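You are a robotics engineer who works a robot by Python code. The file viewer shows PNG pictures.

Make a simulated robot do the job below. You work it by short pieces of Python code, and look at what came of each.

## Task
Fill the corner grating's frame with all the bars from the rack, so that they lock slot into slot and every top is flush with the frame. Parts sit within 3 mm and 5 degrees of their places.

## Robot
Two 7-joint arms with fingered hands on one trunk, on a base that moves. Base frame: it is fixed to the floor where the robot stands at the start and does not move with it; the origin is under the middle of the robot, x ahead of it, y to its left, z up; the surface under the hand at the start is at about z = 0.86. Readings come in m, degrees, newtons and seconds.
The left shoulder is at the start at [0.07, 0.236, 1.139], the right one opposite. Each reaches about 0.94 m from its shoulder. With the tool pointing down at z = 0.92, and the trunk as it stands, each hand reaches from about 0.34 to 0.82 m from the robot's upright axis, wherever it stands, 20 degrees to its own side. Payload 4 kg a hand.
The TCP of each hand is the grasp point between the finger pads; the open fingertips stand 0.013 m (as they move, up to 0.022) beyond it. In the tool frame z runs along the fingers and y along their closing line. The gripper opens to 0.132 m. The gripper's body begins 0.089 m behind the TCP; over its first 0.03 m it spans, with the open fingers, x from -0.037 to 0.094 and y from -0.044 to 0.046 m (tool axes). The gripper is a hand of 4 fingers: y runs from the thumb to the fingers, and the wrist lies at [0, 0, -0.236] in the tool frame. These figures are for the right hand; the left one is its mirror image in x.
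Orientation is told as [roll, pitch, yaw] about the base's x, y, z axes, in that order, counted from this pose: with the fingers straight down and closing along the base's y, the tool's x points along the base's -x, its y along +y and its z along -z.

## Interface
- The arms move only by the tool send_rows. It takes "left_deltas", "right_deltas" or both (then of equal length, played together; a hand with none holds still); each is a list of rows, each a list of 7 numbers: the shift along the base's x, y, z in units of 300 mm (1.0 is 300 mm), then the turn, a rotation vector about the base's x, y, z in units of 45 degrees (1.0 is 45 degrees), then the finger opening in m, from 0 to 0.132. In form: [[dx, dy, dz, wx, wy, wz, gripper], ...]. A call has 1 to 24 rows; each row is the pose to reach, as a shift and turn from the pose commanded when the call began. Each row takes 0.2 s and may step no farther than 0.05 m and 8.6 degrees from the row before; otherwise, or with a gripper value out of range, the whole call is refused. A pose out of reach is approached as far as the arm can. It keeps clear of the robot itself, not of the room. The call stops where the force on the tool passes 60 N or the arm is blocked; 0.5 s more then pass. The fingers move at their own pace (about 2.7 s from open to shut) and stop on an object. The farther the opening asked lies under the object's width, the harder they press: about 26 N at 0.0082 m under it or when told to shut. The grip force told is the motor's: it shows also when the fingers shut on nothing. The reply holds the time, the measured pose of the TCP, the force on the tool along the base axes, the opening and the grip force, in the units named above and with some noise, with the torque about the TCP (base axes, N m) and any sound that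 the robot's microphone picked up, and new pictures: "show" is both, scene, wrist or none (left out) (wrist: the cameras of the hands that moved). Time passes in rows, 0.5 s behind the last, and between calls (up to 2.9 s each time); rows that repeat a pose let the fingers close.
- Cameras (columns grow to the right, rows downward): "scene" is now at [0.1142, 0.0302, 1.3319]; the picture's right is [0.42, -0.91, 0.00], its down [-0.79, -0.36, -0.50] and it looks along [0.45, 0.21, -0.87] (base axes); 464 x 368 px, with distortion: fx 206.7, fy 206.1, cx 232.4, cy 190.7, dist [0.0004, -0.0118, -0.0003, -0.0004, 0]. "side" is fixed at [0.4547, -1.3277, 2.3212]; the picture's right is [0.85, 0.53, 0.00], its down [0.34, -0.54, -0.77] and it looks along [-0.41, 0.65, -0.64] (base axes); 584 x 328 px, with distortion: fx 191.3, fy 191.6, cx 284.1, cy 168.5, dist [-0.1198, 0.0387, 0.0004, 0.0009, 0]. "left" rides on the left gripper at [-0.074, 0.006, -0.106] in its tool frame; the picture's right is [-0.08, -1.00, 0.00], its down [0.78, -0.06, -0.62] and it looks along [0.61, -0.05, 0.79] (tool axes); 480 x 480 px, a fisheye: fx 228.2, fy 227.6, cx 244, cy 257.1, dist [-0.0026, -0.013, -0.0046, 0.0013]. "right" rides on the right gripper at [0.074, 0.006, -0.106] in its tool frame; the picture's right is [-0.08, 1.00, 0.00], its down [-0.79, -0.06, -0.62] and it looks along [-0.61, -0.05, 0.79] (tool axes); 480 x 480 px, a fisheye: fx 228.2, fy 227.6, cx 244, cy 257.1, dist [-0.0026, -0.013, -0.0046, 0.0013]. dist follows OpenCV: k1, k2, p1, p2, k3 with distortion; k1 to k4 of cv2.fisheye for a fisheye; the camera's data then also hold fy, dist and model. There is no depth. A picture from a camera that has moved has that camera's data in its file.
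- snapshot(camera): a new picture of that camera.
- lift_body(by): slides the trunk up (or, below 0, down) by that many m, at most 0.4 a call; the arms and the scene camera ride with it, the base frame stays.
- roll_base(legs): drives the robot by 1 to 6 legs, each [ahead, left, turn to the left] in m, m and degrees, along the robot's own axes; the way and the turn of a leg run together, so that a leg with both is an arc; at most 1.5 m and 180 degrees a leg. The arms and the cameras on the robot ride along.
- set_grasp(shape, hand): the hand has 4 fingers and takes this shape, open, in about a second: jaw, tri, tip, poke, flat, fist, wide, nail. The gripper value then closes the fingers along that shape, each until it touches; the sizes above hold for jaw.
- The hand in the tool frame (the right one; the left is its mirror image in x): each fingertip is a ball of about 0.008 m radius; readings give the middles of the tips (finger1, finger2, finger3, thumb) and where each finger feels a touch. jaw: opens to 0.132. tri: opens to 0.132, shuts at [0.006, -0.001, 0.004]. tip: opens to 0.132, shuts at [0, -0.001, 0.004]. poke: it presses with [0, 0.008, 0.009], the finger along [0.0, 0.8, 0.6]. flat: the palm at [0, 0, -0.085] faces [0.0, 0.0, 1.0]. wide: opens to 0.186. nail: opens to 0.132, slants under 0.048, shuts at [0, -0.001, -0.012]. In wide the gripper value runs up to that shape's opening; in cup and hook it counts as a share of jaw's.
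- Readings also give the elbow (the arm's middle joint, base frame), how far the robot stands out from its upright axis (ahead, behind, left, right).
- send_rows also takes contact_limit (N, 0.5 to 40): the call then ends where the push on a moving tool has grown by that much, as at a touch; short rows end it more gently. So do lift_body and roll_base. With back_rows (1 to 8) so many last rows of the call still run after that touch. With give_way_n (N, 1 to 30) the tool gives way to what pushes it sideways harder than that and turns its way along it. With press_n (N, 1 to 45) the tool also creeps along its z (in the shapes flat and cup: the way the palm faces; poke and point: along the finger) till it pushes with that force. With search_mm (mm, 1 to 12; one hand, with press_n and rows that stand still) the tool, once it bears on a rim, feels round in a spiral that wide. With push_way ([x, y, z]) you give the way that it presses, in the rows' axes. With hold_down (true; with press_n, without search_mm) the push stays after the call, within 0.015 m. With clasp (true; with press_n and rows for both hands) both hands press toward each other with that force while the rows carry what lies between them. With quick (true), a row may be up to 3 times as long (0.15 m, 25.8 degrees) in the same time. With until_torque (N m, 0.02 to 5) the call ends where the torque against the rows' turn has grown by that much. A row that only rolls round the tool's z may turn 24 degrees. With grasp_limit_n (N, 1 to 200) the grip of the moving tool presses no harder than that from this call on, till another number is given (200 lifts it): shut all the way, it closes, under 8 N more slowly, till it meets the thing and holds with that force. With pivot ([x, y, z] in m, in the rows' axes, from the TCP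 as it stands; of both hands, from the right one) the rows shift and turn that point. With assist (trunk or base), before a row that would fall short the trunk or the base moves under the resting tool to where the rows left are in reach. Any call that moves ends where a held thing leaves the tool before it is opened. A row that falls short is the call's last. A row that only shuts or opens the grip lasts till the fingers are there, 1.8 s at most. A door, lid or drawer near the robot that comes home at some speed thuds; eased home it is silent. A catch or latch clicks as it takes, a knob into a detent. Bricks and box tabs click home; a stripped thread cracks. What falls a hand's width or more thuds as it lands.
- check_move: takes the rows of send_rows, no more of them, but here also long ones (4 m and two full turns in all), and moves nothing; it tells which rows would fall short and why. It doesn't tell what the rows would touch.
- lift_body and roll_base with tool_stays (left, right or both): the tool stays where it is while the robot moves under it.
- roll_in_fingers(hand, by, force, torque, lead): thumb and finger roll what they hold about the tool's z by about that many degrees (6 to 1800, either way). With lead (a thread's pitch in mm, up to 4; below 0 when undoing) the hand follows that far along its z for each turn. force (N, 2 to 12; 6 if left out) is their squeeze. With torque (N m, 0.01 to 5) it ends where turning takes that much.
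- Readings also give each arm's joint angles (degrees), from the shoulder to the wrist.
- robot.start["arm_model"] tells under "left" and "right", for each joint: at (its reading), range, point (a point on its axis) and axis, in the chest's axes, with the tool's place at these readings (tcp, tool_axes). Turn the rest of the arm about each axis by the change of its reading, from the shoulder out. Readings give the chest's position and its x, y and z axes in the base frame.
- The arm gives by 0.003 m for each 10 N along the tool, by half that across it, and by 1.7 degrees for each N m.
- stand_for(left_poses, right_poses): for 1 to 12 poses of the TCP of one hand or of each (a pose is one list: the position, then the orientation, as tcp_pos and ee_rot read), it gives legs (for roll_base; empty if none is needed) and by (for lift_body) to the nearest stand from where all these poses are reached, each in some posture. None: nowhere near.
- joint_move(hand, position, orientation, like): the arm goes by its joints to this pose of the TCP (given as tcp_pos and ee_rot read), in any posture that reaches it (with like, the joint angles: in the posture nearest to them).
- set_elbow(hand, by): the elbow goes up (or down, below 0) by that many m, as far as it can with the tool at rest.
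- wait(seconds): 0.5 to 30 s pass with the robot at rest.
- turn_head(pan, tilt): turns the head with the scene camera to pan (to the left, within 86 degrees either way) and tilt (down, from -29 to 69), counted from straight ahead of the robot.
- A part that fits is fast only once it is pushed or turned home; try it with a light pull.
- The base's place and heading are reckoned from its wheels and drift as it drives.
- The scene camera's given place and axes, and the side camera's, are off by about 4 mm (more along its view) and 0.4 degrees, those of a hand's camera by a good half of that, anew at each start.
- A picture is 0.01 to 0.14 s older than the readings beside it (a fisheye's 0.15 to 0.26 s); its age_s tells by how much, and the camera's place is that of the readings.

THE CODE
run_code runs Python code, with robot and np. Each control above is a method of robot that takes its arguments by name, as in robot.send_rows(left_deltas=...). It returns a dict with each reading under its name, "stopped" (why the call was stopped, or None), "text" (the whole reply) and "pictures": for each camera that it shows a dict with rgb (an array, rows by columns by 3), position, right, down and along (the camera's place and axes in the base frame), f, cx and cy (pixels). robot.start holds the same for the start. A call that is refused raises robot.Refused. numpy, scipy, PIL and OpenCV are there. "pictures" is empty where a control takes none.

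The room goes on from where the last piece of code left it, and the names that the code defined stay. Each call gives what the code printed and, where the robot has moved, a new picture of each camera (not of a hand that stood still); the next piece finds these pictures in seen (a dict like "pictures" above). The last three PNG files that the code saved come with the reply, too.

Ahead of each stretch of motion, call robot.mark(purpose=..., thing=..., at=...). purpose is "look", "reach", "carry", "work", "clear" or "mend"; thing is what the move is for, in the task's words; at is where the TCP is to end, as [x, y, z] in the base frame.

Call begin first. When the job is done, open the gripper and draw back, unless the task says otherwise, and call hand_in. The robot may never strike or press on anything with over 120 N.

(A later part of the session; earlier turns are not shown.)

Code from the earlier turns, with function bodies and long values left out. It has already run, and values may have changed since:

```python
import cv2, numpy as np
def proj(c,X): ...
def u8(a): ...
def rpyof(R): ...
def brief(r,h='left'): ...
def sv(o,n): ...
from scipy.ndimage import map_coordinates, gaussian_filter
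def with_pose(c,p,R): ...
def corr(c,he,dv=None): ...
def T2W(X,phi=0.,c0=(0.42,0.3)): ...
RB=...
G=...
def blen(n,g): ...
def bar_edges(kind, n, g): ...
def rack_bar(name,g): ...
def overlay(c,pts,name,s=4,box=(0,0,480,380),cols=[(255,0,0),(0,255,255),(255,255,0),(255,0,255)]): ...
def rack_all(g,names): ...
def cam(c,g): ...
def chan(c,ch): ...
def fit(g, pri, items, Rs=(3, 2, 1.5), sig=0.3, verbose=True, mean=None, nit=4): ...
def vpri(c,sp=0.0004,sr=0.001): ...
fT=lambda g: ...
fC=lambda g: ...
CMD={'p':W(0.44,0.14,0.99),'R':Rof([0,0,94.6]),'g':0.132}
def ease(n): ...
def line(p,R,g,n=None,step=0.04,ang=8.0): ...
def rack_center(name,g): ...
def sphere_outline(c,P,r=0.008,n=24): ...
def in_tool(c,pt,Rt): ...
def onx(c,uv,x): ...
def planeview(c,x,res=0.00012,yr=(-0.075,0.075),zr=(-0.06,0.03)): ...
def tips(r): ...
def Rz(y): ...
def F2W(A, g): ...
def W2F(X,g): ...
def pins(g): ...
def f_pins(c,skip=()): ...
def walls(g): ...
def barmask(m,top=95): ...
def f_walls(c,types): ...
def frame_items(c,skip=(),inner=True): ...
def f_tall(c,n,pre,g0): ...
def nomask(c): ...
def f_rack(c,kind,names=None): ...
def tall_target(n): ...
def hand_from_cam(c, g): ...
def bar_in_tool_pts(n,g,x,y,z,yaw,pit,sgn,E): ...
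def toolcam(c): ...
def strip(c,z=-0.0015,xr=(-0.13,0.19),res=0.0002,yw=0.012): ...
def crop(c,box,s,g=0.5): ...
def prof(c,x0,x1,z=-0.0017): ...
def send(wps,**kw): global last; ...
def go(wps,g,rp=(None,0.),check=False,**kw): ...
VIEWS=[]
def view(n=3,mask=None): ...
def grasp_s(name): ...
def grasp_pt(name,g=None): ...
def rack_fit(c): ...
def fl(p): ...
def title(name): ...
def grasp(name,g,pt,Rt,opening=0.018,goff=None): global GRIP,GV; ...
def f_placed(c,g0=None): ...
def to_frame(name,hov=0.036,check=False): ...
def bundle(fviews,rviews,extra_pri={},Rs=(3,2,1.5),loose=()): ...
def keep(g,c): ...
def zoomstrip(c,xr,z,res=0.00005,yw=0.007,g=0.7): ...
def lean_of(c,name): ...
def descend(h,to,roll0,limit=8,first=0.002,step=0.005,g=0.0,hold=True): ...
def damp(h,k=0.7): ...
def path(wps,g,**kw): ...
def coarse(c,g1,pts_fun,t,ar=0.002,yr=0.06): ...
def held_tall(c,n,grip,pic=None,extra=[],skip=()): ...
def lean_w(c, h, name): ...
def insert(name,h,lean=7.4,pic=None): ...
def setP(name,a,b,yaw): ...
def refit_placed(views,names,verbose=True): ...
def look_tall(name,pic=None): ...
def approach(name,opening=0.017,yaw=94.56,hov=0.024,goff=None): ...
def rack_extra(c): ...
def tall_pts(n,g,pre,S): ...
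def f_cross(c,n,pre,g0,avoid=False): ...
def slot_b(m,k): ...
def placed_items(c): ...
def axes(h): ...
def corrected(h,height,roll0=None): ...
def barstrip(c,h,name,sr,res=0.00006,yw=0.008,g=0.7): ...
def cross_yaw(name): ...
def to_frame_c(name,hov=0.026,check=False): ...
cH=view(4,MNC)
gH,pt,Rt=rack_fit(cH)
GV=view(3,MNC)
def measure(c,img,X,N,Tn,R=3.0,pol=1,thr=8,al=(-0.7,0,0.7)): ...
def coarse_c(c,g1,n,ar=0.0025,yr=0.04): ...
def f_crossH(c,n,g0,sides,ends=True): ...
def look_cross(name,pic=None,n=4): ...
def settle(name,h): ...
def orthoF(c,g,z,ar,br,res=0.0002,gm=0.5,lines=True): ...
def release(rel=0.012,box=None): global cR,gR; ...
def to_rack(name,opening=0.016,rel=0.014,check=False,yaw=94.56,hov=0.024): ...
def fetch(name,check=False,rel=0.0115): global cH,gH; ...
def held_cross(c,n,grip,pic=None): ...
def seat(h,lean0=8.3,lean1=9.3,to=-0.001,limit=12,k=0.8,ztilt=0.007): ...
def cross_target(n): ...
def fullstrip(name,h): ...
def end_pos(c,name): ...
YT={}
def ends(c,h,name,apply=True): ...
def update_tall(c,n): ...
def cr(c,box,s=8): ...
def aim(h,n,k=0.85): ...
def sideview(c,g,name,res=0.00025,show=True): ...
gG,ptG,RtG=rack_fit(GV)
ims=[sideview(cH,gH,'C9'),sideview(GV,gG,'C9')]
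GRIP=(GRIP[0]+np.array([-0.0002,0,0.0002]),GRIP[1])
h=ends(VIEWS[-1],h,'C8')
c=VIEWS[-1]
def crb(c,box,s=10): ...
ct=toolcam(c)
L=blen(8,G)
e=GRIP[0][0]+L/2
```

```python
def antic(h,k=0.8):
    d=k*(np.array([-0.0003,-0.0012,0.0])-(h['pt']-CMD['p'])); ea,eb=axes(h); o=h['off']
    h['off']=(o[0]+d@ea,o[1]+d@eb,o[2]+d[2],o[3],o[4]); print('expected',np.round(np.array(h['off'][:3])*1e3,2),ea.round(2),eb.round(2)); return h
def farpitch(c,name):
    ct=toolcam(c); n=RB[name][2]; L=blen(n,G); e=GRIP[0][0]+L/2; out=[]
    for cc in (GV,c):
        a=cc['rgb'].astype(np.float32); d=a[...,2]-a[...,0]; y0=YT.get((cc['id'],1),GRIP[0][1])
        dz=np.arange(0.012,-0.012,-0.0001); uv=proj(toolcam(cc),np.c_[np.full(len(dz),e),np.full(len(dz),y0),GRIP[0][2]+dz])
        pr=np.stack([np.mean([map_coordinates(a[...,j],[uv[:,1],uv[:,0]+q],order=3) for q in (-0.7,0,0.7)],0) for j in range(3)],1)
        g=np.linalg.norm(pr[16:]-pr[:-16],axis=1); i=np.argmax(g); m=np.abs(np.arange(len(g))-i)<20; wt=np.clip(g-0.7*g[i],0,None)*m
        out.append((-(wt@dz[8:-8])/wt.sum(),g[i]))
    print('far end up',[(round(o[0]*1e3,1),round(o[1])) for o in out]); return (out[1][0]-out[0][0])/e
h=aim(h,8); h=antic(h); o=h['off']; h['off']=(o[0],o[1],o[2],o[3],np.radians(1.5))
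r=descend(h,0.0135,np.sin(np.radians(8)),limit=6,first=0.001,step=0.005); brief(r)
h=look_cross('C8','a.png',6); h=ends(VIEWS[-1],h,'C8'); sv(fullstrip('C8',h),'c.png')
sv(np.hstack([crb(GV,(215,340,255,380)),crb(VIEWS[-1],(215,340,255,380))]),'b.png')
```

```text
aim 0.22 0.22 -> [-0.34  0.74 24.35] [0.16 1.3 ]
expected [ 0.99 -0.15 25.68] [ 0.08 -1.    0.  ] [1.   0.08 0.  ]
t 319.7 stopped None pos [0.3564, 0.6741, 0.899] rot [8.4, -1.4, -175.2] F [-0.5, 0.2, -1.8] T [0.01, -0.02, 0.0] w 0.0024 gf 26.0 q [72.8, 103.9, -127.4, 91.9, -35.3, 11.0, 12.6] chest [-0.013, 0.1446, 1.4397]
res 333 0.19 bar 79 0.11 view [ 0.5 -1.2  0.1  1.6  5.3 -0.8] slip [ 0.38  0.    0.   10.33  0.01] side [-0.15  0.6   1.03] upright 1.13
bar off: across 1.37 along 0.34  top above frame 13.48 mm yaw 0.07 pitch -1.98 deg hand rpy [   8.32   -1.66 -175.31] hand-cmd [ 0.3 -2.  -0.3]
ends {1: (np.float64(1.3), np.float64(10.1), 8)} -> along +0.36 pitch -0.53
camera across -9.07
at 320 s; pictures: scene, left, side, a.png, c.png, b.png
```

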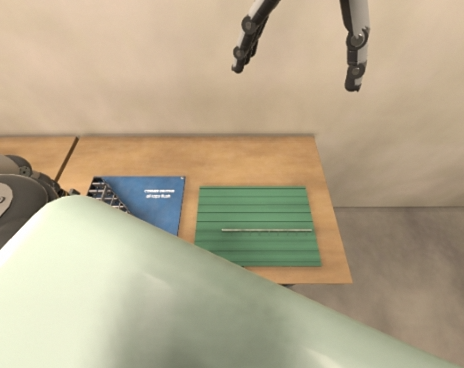

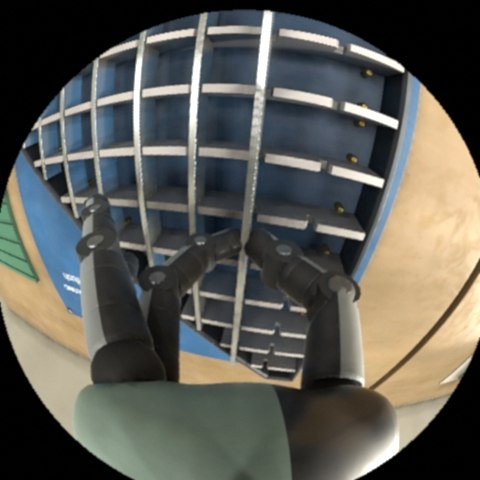

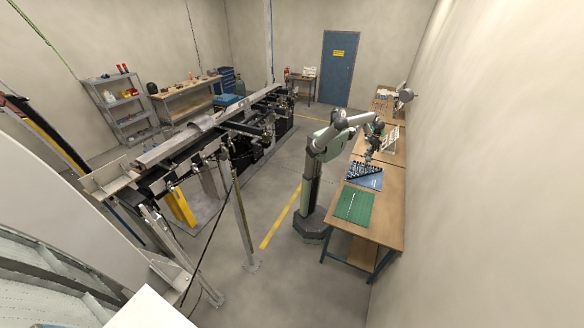

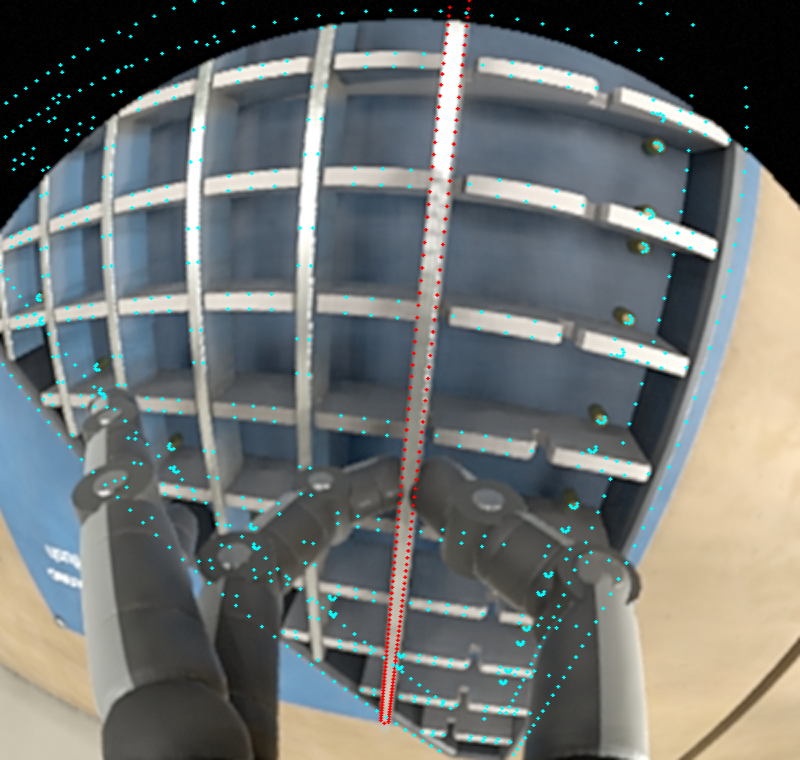

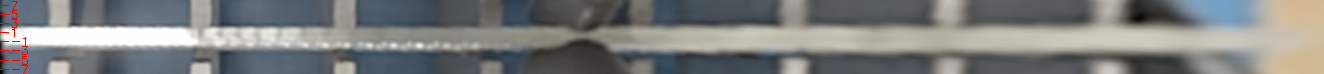

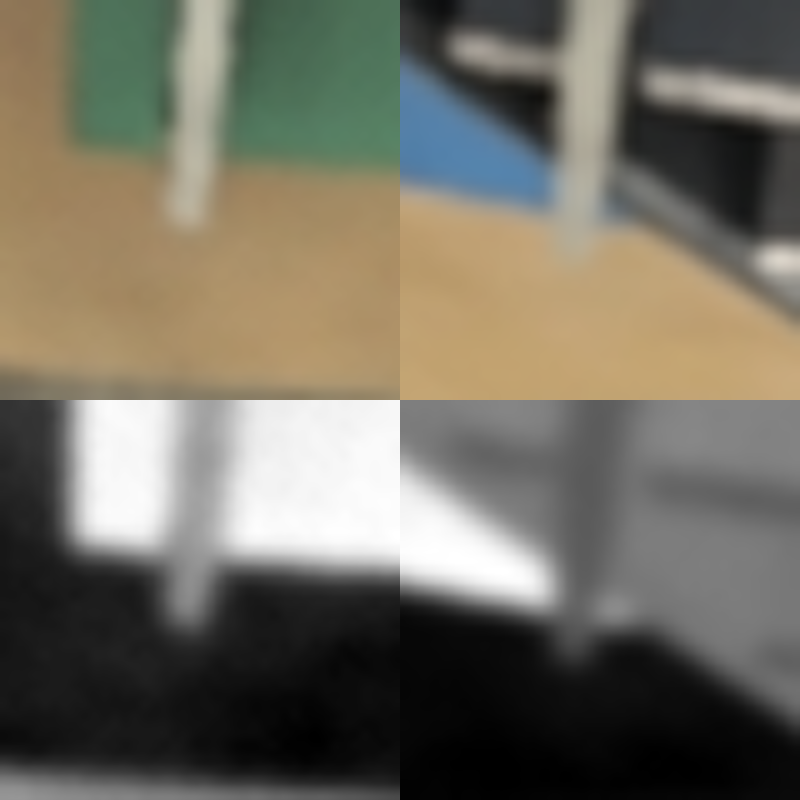

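```python
h=aim(h,8); o=h['off']; h['off']=(o[0],o[1],o[2],o[3],np.radians(-0.3))
r=seat(h,8.0,9.0,k=0.85); h=look_cross('C8','a.png'); h=ends(VIEWS[-1],h,'C8',apply=False)
```

```text
aim 0.22 0.22 -> [ 1.18  0.36 13.48] [-0.12 -0.53]
t 321.1 stopped None pos [0.3558, 0.6736, 0.8852] rot [9.2, -0.9, -175.2] F [0.2, -1.4, 2.3] T [-0.06, -0.01, -0.02] w 0.0024 gf 26.2 q [70.1, 100.9, -129.7, 89.5, -29.3, 13.1, 14.3] chest [-0.0129, 0.1434, 1.4429]
[[-0.0234, 0.0878, 0.001], [-0.0006, 0.006, 0.0037], [0.0229, 0.0785, 0.0031], [0.0002, -0.0084, 0.0021]] [None, [0.0, 0.0015, 0.0044], [0.0228, 0.0778, 0.0102], [0.0003, -0.0029, 0.0029]] []
res 278 0.19 bar 80 0.1 view [-1.3 -2.   1.2  4.2  4.6 -0.3] slip [ 0.61 -0.    0.   14.67  0.  ] side [-0.14  0.26  0.82] upright 1.34
bar off: across 0.07 along 0.00  top above frame 0.49 mm yaw 0.32 pitch -1.53 deg hand rpy [   8.89   -1.21 -175.31] hand-cmd [ 0.3 -1.4  1.2]
ends {1: (np.float64(1.3), np.float64(8.7), 45)} -> along +0.02 pitch -0.19
at 321 s; pictures: scene, left, side, a.png
```

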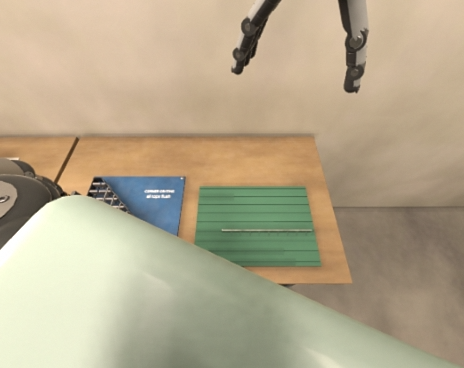

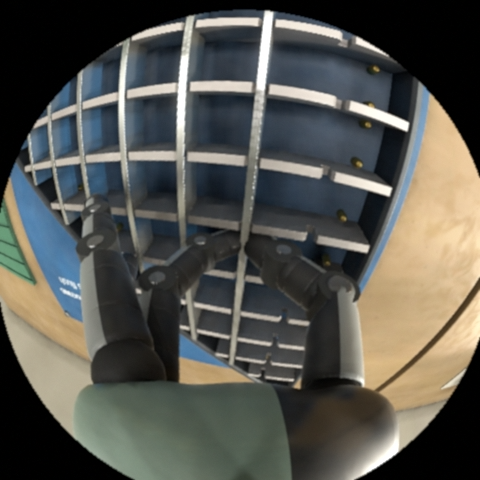

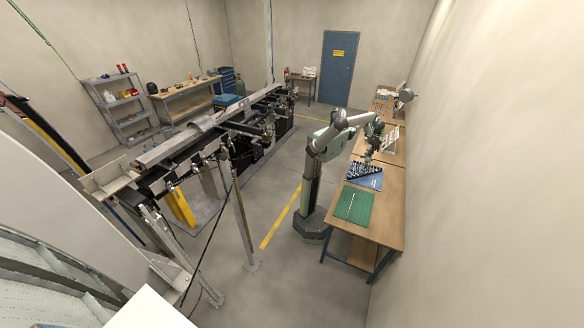

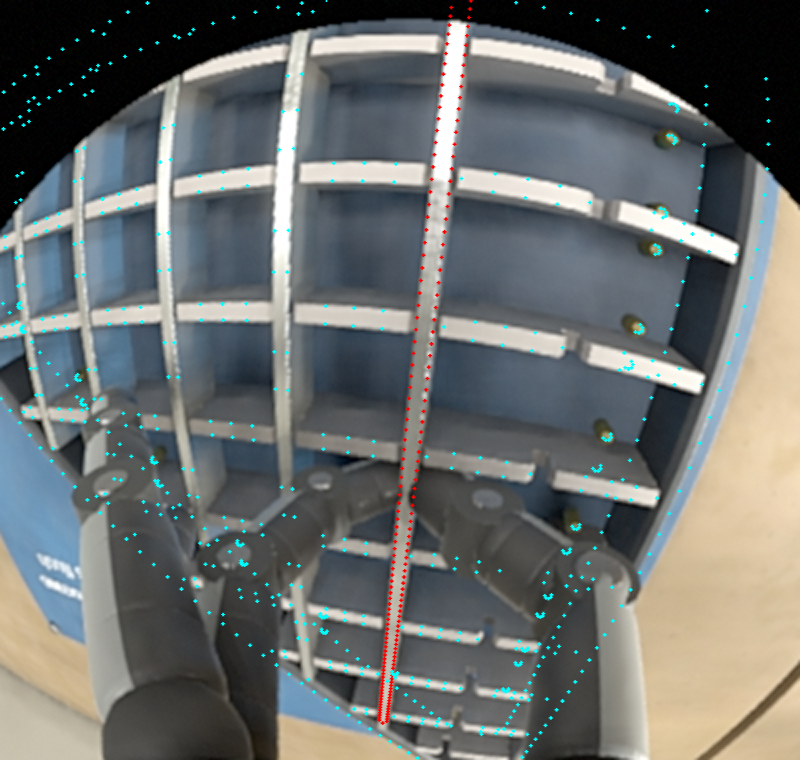

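```python
settle('C8',h); release(0.0115)
sv(orthoF(cR,gR,G['zF'],(0.02,0.34),(-0.02,0.30),0.00032),'c.png')
```

```text
released 0.011 [-0.2, 0.6, 1.5] [None, None, [0.0223, 0.0802, 0.0087], None]
at 322 s; pictures: scene, left, side, c.png
```

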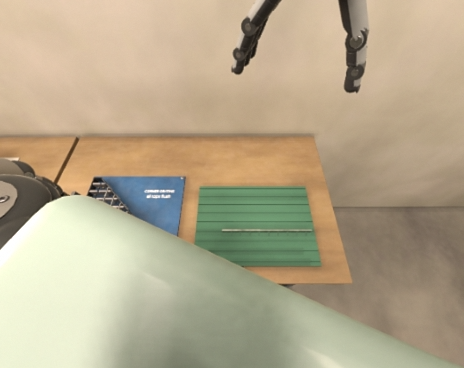

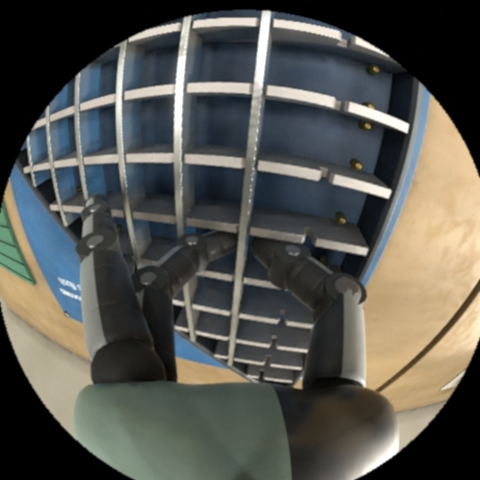

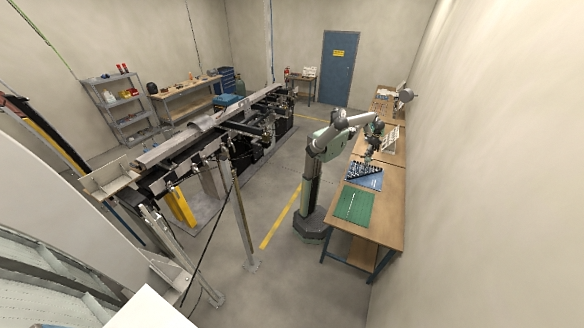

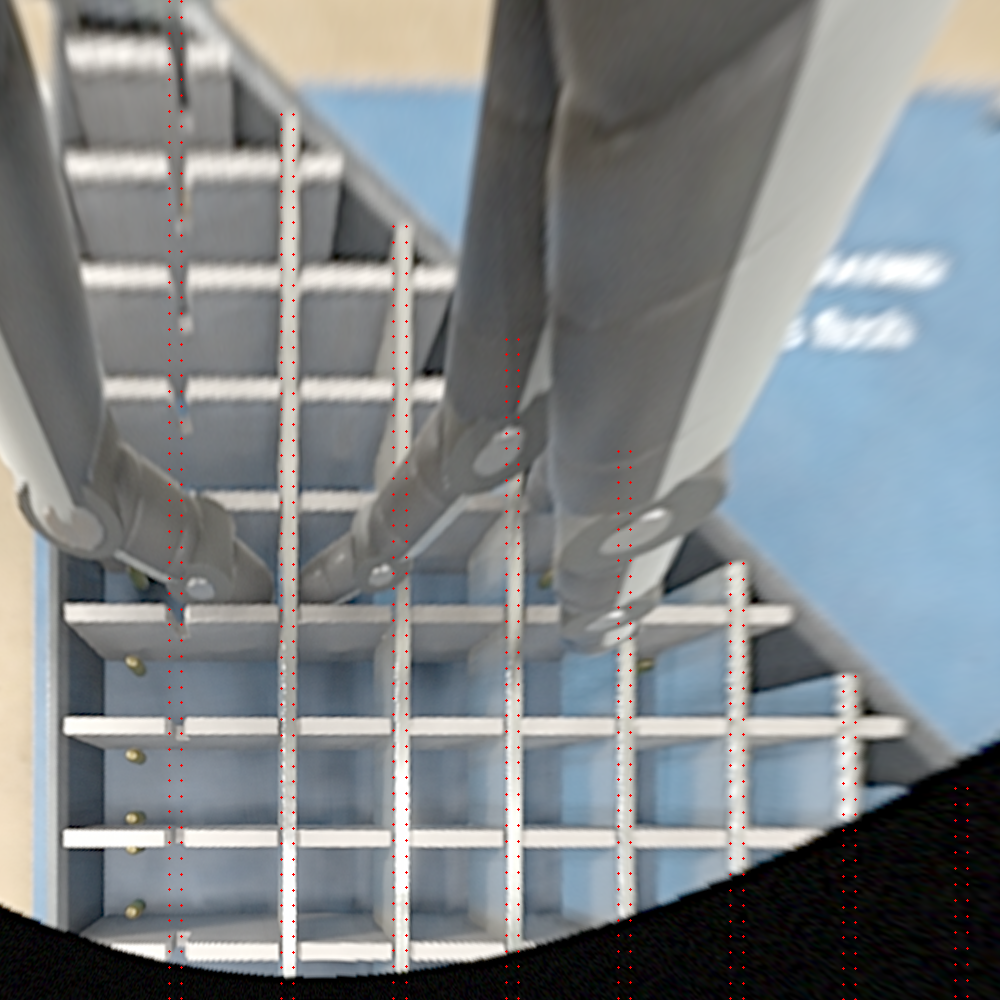

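```python
LEAND=2.0; GOFF=np.array([0,-0.0005,-0.0003]); fetch('C9')
gG,ptG,RtG=rack_fit(GV)
def ovr(c,g,f):
    it=[(c,f_rack(c,'C',c['inrack']),'R',1,'bias')]+rack_extra(c)
    overlay(c,[proj(cam(c,g),i[1](g)[0]) for i in it],f,2,(0,0,480,400))
ovr(cH,gH,'a.png'); ovr(GV,gG,'b.png')
print(cH['position'],GV['position'],gH[cH['id']+'_1'],gG[GV['id']+'_1'],gH['_sd'],gG['_sd'])
```

```text
t 327.8 stopped None pos [0.3747, 0.0254, 0.8961] rot [2.1, 0.1, 94.5] F [-0.3, 0.8, 1.3] T [-0.01, -0.01, -0.01] w 0.016 gf 0.1 q [71.1, 13.8, -108.0, 93.7, -68.0, -17.8, 13.2] chest [-0.0115, 0.1398, 1.4346]
rack res [(51, 0.12), (40, 0.09), (110, 0.07)] view [-0.9 -0.7  1.4  0.9  0.9  1.7] rpy [ 2.11 -0.03 94.51] hand-cmd [ 0.1 -1.1 -1.5]
t 330.3 stopped None pos [0.3738, 0.0273, 0.8732] rot [2.1, 0.1, 94.5] F [0.2, 0.1, 0.3] T [0.04, 0.0, 0.0] w 0.0004 gf 25.8 q [69.2, 13.0, -109.9, 90.5, -65.0, -18.6, 10.7] chest [-0.0112, 0.1398, 1.4393]
touch [None, [-0.0004, 0.002, 0.0044], None, [-0.0005, -0.0016, 0.0032]]
rack res [(42, 0.38), (36, 0.12), (100, 0.2)] view [-0.1  1.8  0.9  0.6  2.6  5.2] rpy [ 2.33 -0.06 94.69] hand-cmd [ 0.2  0.8 -1.2]
grip [ 5.88 -0.25  0.06] grasp pt [ 1.88 -0.26  0.07] [-1.     -0.0026  0.0009]
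[[-0.0227, 0.0908, -0.0028], [-0.0001, 0.0058, 0.0047], [0.0234, 0.0896, -0.002], [0.0003, -0.0093, 0.0032]] [0.45, -0.22, 1.59]
rack res [(42, 0.38), (36, 0.12), (100, 0.2)] view [-0.1  1.8  0.9  0.6  2.6  5.2] rpy [ 2.33 -0.06 94.69] hand-cmd [ 0.2  0.8 -1.2]
[0.3673 0.0991 1.0009] [0.3667 0.0996 0.9793] -0.0006963580978641932 0.0018018461817326825 {'V108_0': np.float64(6.202017807129036e-05), 'V108_1': np.float64(0.0004666778378193301), 'V108_2': np.float64(5.463600413914082e-05), 'V108_3': np.float64(0.0007220613629735918), 'V108_4': np.float64(0.0003709124453575267), 'V108_5': np.float64(0.00031793696626044985)} {'V109_0': np.float64(7.394013213296371e-05), 'V109_1': np.float64(0.0005403941510685824), 'V109_2': np.float64(5.381907983746647e-05), 'V109_3': np.float64(0.0007461064661824302), 'V109_4': np.float64(0.00043048180652073515), 'V109_5': np.float64(0.00038241443725141387)}
at 330 s; pictures: scene, left, side, a.png, b.png
```

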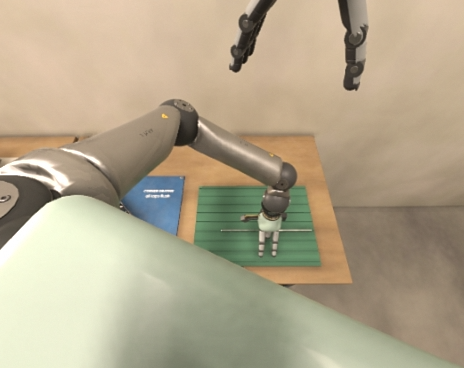

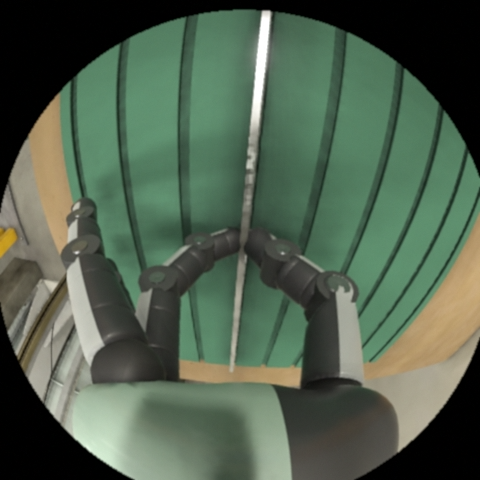

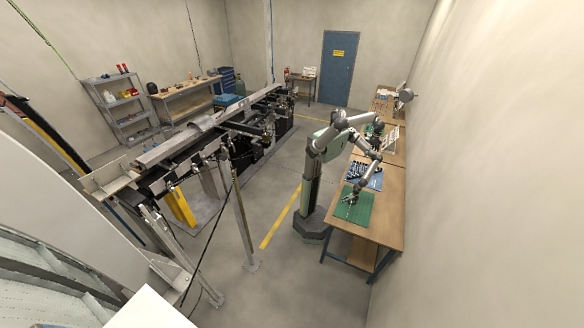

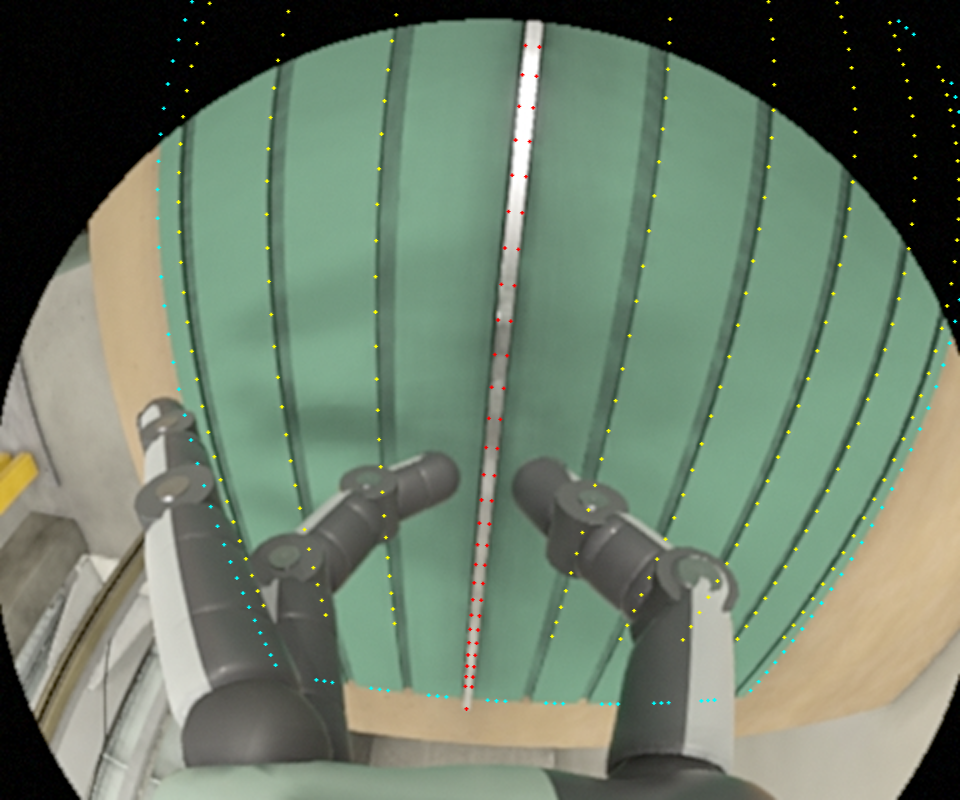

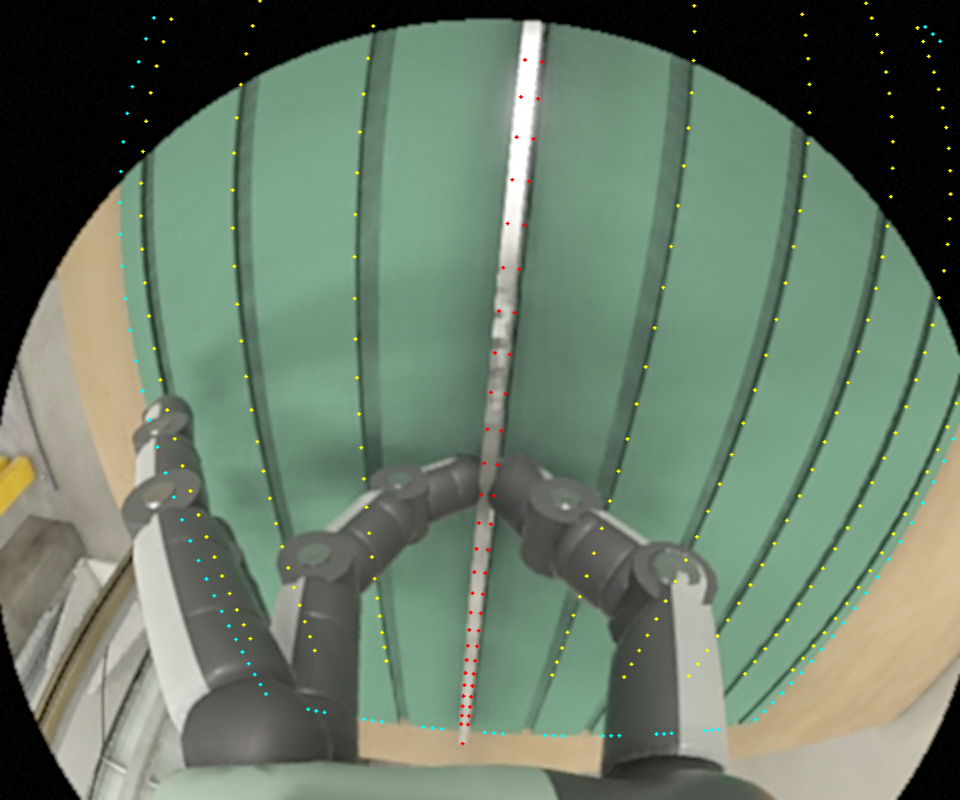

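```python
def rack_fit2(c,name):
    vp=vpri(c,0.0015,0.004); G.setdefault('dv'+name,0.0); pri=dict(vp); pri['dv'+name]=0.002
    it=[(c,f_rack(c,'C',c['inrack']),'R',1,'bias')]+rack_extra(c)
    g=fit(G,pri,it,Rs=(5,3,1.5),verbose=False,nit=2); pt,Rt=hand_from_cam(c,g); _,eu=grasp_pt(name,g)
    gr=(Rt.T@(rack_center(name,g)-pt),Rt.T@eu)
    print([(len(r),round(float(np.median(np.abs(r))*0.3),2)) for r in g['_rs'] if len(r)],'view',np.round([g[k]*1e3 for k in pri],1),'rpy',rpyof(Rt).round(2),'grip',(gr[0]*1e3).round(2),gr[1].round(4),'sd',round(g['_sd'][c['id']+'_1']*1e3,2))
    return g,gr
g2,gr2=rack_fit2(GV,'C9'); g3,gr3=rack_fit2(cH,'C9')
vp=vpri(GV,0.0015,0.004); g4=fit(G,vp,rack_extra(GV),Rs=(5,3,1.5),verbose=False,nit=2); pt,Rt=hand_from_cam(GV,g4); print(np.round([g4[k]*1e3 for k in vp],1),(Rt.T@(rack_center('C9',g4)-pt)*1e3).round(2))
```

```text
[(46, 0.15), (37, 0.07), (100, 0.07)] view [-0.9  1.3  0.7  1.2 -1.2  1.7 -1.1] rpy [ 2.11 -0.08 94.48] grip [ 5.45  0.22 -0.07] [-1.      0.001   0.0014] sd 0.51
[(51, 0.12), (40, 0.09), (110, 0.07)] view [-0.9 -0.7  1.4  1.   0.8  1.7 -0. ] rpy [ 2.11 -0.04 94.51] grip [ 2.86 -1.33 22.16] [-1.      0.0005  0.0006] sd 0.48
[-0.9  1.   0.7  1.7 -1.1  2.7] [ 5.19 -0.85 -0.15]
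at 330 s; pictures: none, as the robot has not moved
```

```python
GRIP=(np.array([0.00485,0.0002,-0.0002]),gr2[1])
LEAND=8.0; SIDE=[1]; r=to_frame_c('C9',check=True); h=look_cross('C9','a.png',6)
update_tall(VIEWS[-1],9); h=held_cross(VIEWS[-1],9,GRIP); h=ends(VIEWS[-1],h,'C9',apply=False)
print('pitch in grip',np.degrees(farpitch(VIEWS[-1],'C9')))
sv(fullstrip('C9',h),'c.png'); sv(np.hstack([crb(GV,(212,350,252,390)),crb(VIEWS[-1],(212,350,252,390))]),'b.png')
```

```text
24 every row is in reach
t 336.3 stopped None pos [0.3634, 0.7088, 0.912] rot [8.0, -0.1, -175.6] F [-0.3, -0.7, -1.9] T [0.01, 0.03, 0.0] w 0.0004 gf 25.5 q [66.5, 104.8, -121.3, 87.8, -34.8, 15.4, 9.5] chest [-0.0132, 0.1444, 1.4355]
[[-0.023, 0.078, 0.0031], [-0.0001, 0.0058, 0.0047], [0.0233, 0.0883, -0.0012], [0.0003, -0.0093, 0.0032]]
res 338 0.19 bar 85 0.14 view [-1.5 -0.9  0.7 -2.9  2.9 -0.8] slip [ 0.14 -0.    0.   -2.35  0.01] side [0.13 0.84 1.02] upright 1.26
bar off: across 1.02 along -0.79  top above frame 24.96 mm yaw 0.14 pitch -0.21 deg hand rpy [   8.11   -0.28 -175.77] hand-cmd [-0.7 -0.9 -1. ]
tall db {9: np.float64(-0.27), 8: np.float64(-0.32), 7: np.float64(-0.23), 6: np.float64(-0.0), 5: np.float64(0.94), 4: np.float64(1.09), 3: np.float64(0.84), 2: np.float64(0.21), 1: np.float64(0.64)}
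res 338 0.18 bar 85 0.14 view [-1.5 -0.9  0.7 -2.9  3.  -0.9] slip [ 0.14 -0.    0.   -2.35  0.01] side [0.13 0.84 1.02] upright 1.26
bar off: across 1.09 along -0.79  top above frame 24.95 mm yaw 0.14 pitch -0.22 deg hand rpy [   8.11   -0.29 -175.78] hand-cmd [-0.7 -0.9 -1. ]
ends {1: (np.float64(1.1), np.float64(-11.5), 13)} -> along -0.80 pitch -1.81
far end up [(np.float64(0.7), 33), (np.float64(-4.9), 14)]
pitch in grip -1.8410276660536629
camera across -9.9
at 336 s; pictures: scene, left, side, a.png, c.png, b.png
```

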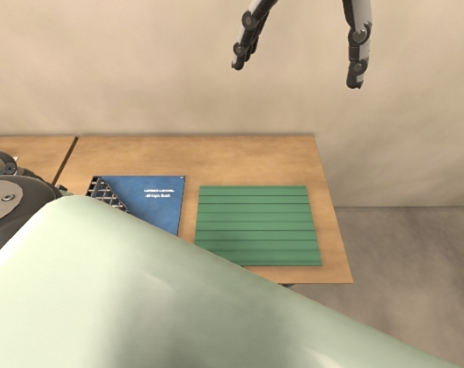

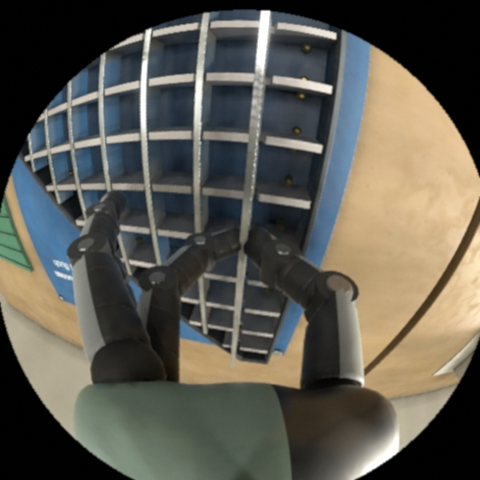

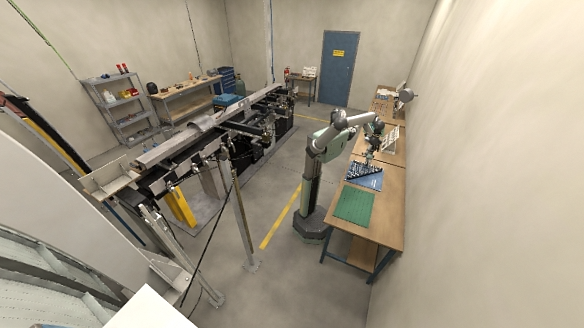

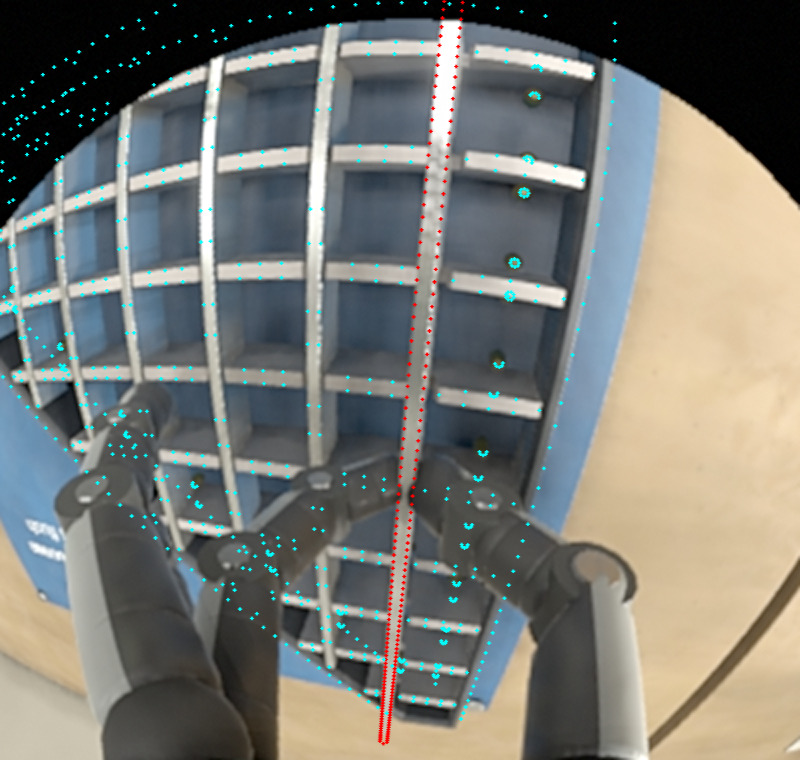

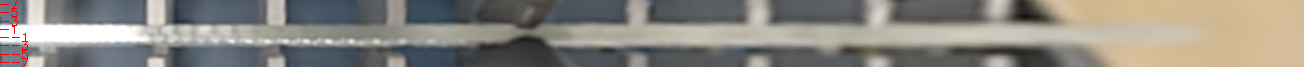

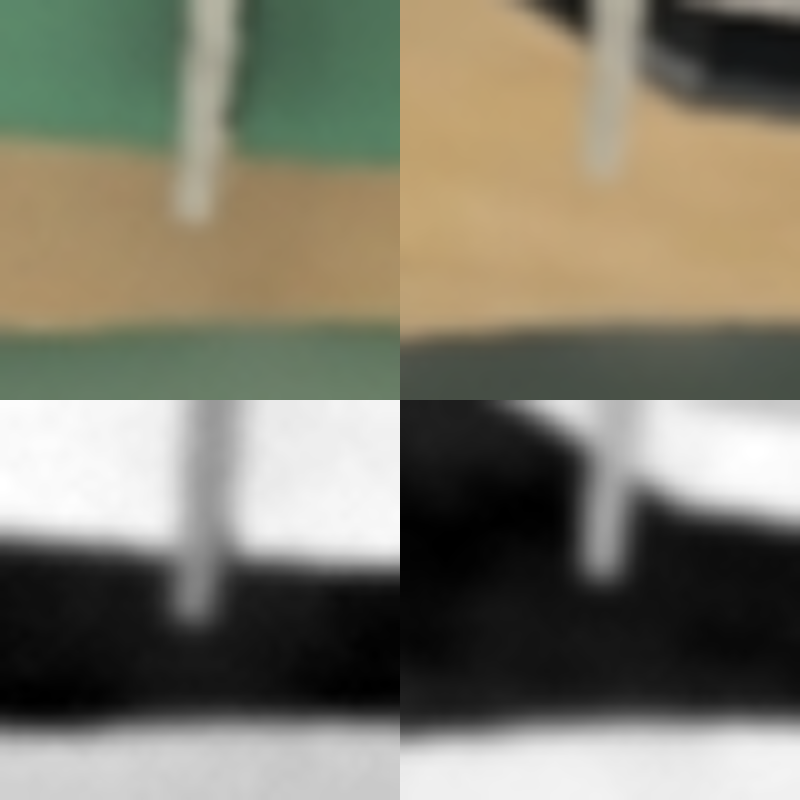

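```python
h=aim(h,9); h=antic(h); o=h['off']; h['off']=(o[0],o[1],o[2],o[3],np.radians(-2.0))
r=descend(h,0.0135,np.sin(np.radians(8)),limit=6,first=0.0007,step=0.005); brief(r)
h=look_cross('C9','a.png',6); h=ends(VIEWS[-1],h,'C9',apply=False); fp=farpitch(VIEWS[-1],'C9'); print('pitch',np.degrees(fp+h['off'][4]))
sv(fullstrip('C9',h),'c.png'); sv(np.hstack([crb(GV,(212,350,252,390)),crb(VIEWS[-1],(212,350,252,390))]),'b.png')
```

```text
aim 0.28 0.22 -> [ 0.85 -0.79 24.95] [-0.05 -0.22]
expected [ 1.11 -0.47 25.77] [ 0.08 -1.    0.  ] [1.   0.08 0.  ]
t 337.7 stopped None pos [0.363, 0.7104, 0.8989] rot [8.1, 1.8, -175.7] F [0.1, -0.4, -2.4] T [-0.01, -0.03, -0.02] w 0.0004 gf 25.9 q [66.7, 104.0, -124.7, 87.4, -29.4, 15.2, 10.3] chest [-0.0131, 0.1445, 1.4355]
res 293 0.21 bar 88 0.11 view [-0.4 -0.3  2.   0.3  2.7 -1.5] slip [ 0.16 -0.    0.   -4.18 -0.  ] side [0.08 0.73 0.97] upright 1.25
bar off: across -0.17 along 0.35  top above frame 14.21 mm yaw 0.01 pitch 1.72 deg hand rpy [   8.05    1.65 -175.75] hand-cmd [-0.1 -0.7  0.5]
ends {1: (np.float64(1.1), np.float64(-8.1), 12)} -> along +0.34 pitch +0.56
far end up [(np.float64(0.7), 33), (np.float64(-3.3), 13)]
pitch 0.41432470371617125
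camera across -9.8
at 338 s; pictures: scene, left, side, a.png, c.png, b.png
```

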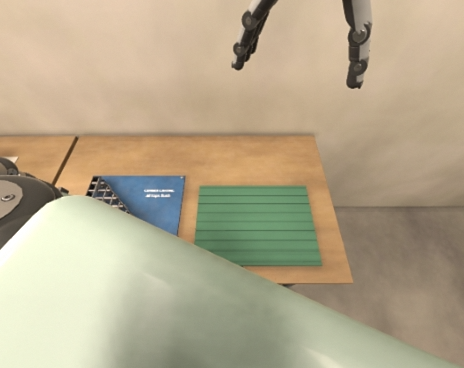

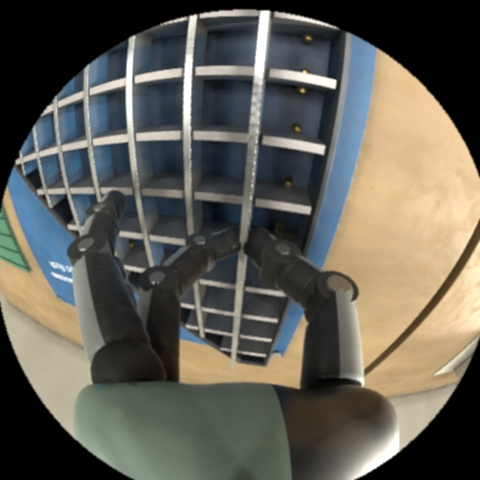

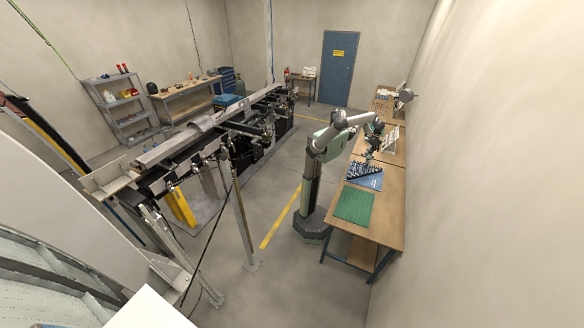

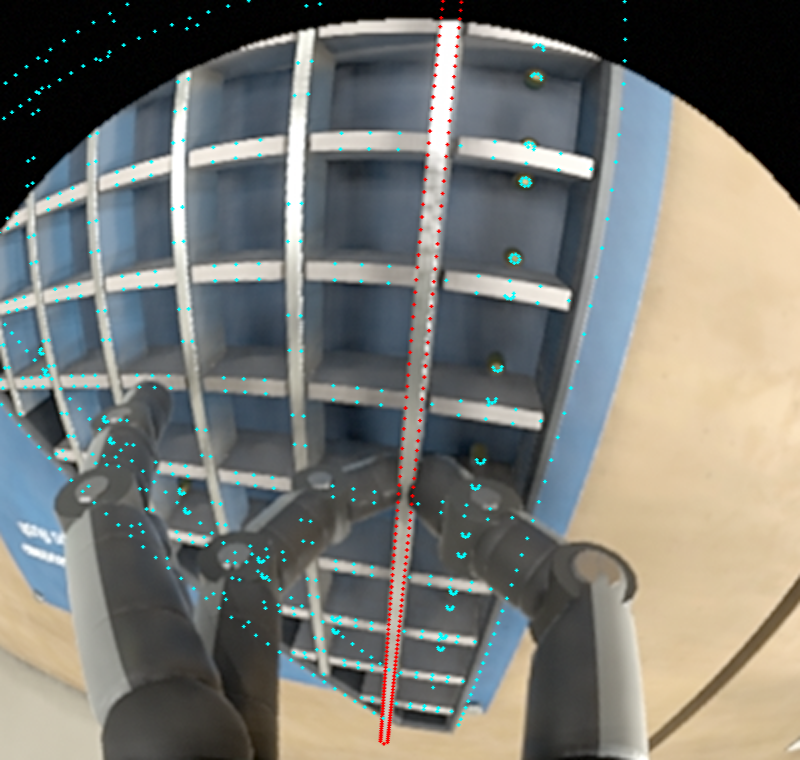

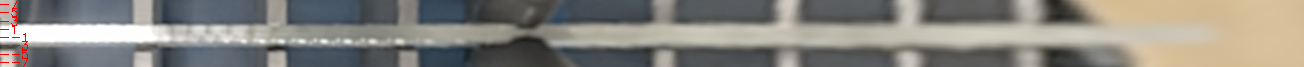

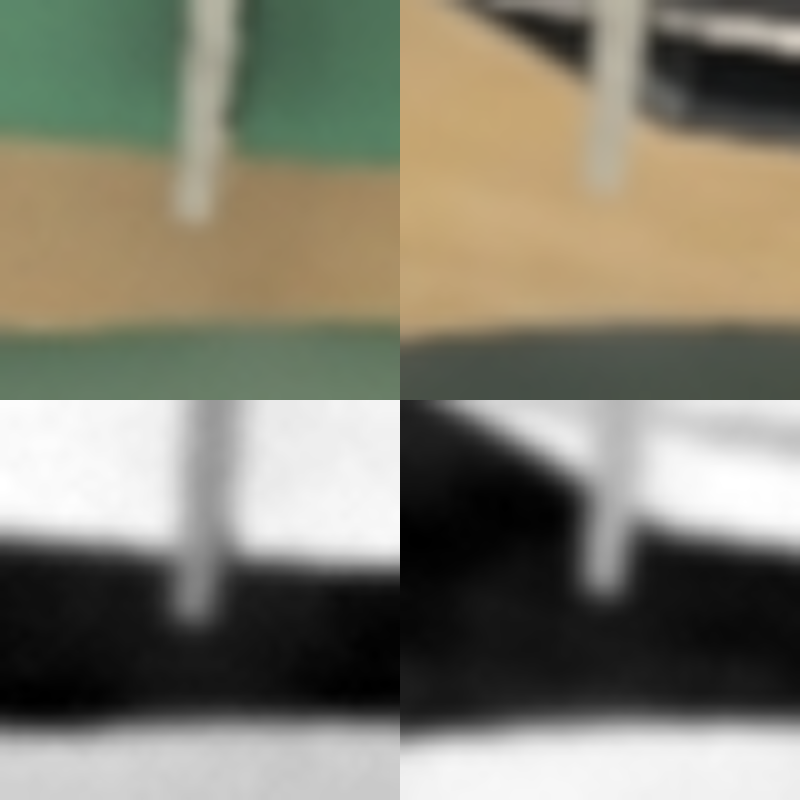

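```python
h=aim(h,9); h=antic(h,0.6); o=h['off']; h['off']=(o[0],o[1]*0.5,o[2],o[3],np.radians(0.4))
r=seat(h,8.0,9.0,k=0.85); h=look_cross('C9','a.png'); fp=farpitch(VIEWS[-1],'C9'); print('pitch',np.degrees(fp+h['off'][4]))
```

```text
aim 0.28 0.22 -> [-0.41  0.35 14.21] [-0.18  1.72]
expected [-0.11  0.19 13.91] [ 0.08 -1.    0.  ] [1.   0.08 0.  ]
t 339.1 stopped None pos [0.3625, 0.7099, 0.8862] rot [8.9, 1.6, -175.6] F [-0.3, 1.4, 3.5] T [-0.1, 0.03, -0.05] w 0.0005 gf 26.4 q [65.0, 100.6, -127.9, 84.5, -24.2, 17.5, 12.7] chest [-0.0135, 0.1445, 1.4389]
[[-0.023, 0.078, 0.0031], [-0.0001, 0.0058, 0.0047], [0.0233, 0.0883, -0.0012], [0.0003, -0.0093, 0.0032]] [[-0.0233, 0.0777, 0.0106], [0.0003, 0.0007, 0.0044], None, [-0.0003, -0.002, 0.0032]] []
res 267 0.22 bar 89 0.17 view [-1.4 -1.8  0.9  2.9  2.8  0.8] slip [ 0.11 -0.1  -0.03 -3.74 -1.99] side [0.1  0.33 0.75] upright 1.4
bar off: across -0.12 along -0.43  top above frame 0.17 mm yaw -0.05 pitch 1.51 deg hand rpy [   8.66    1.55 -175.66] hand-cmd [-0.7 -0.8  1.4]
far end up [(np.float64(0.7), 33), (np.float64(-1.0), 53)]
pitch 0.9414317394684357
at 339 s; pictures: scene, left, side, a.png
```

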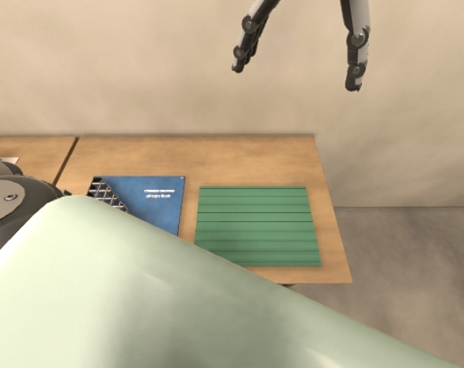

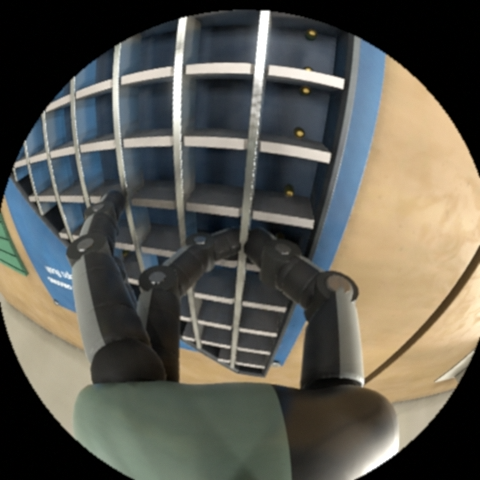

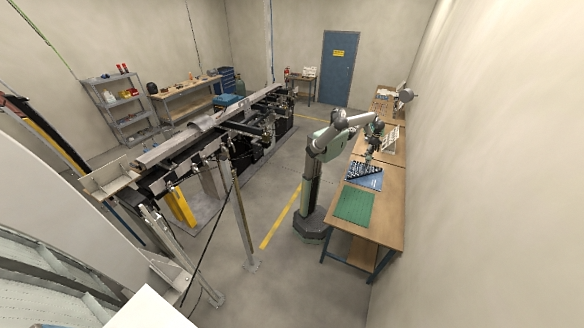

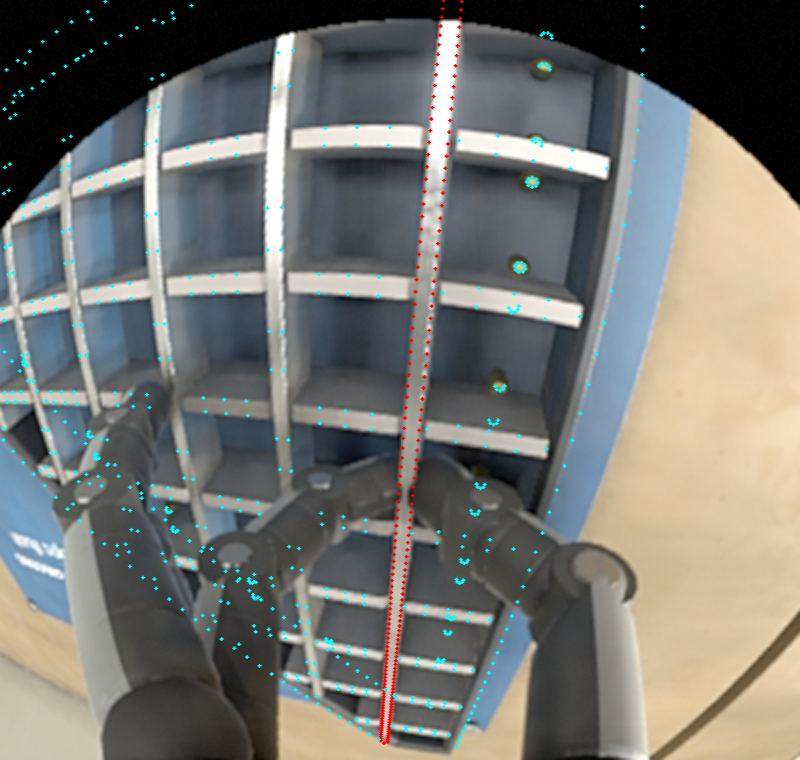

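```python
cPre=VIEWS[-1]
settle('C9',h); release(0.0115)
sv(orthoF(cR,gR,G['zF'],(0.04,0.36),(-0.02,0.28),0.00032),'c.png')
sv(np.hstack([cr(cPre,(205,330,275,385),7),cr(cR,(205,330,275,385),7)]),'b.png')
```

```text
released 0.0109 [-0.6, 0.7, 0.3] None
at 341 s; pictures: scene, left, side, c.png, b.png
```

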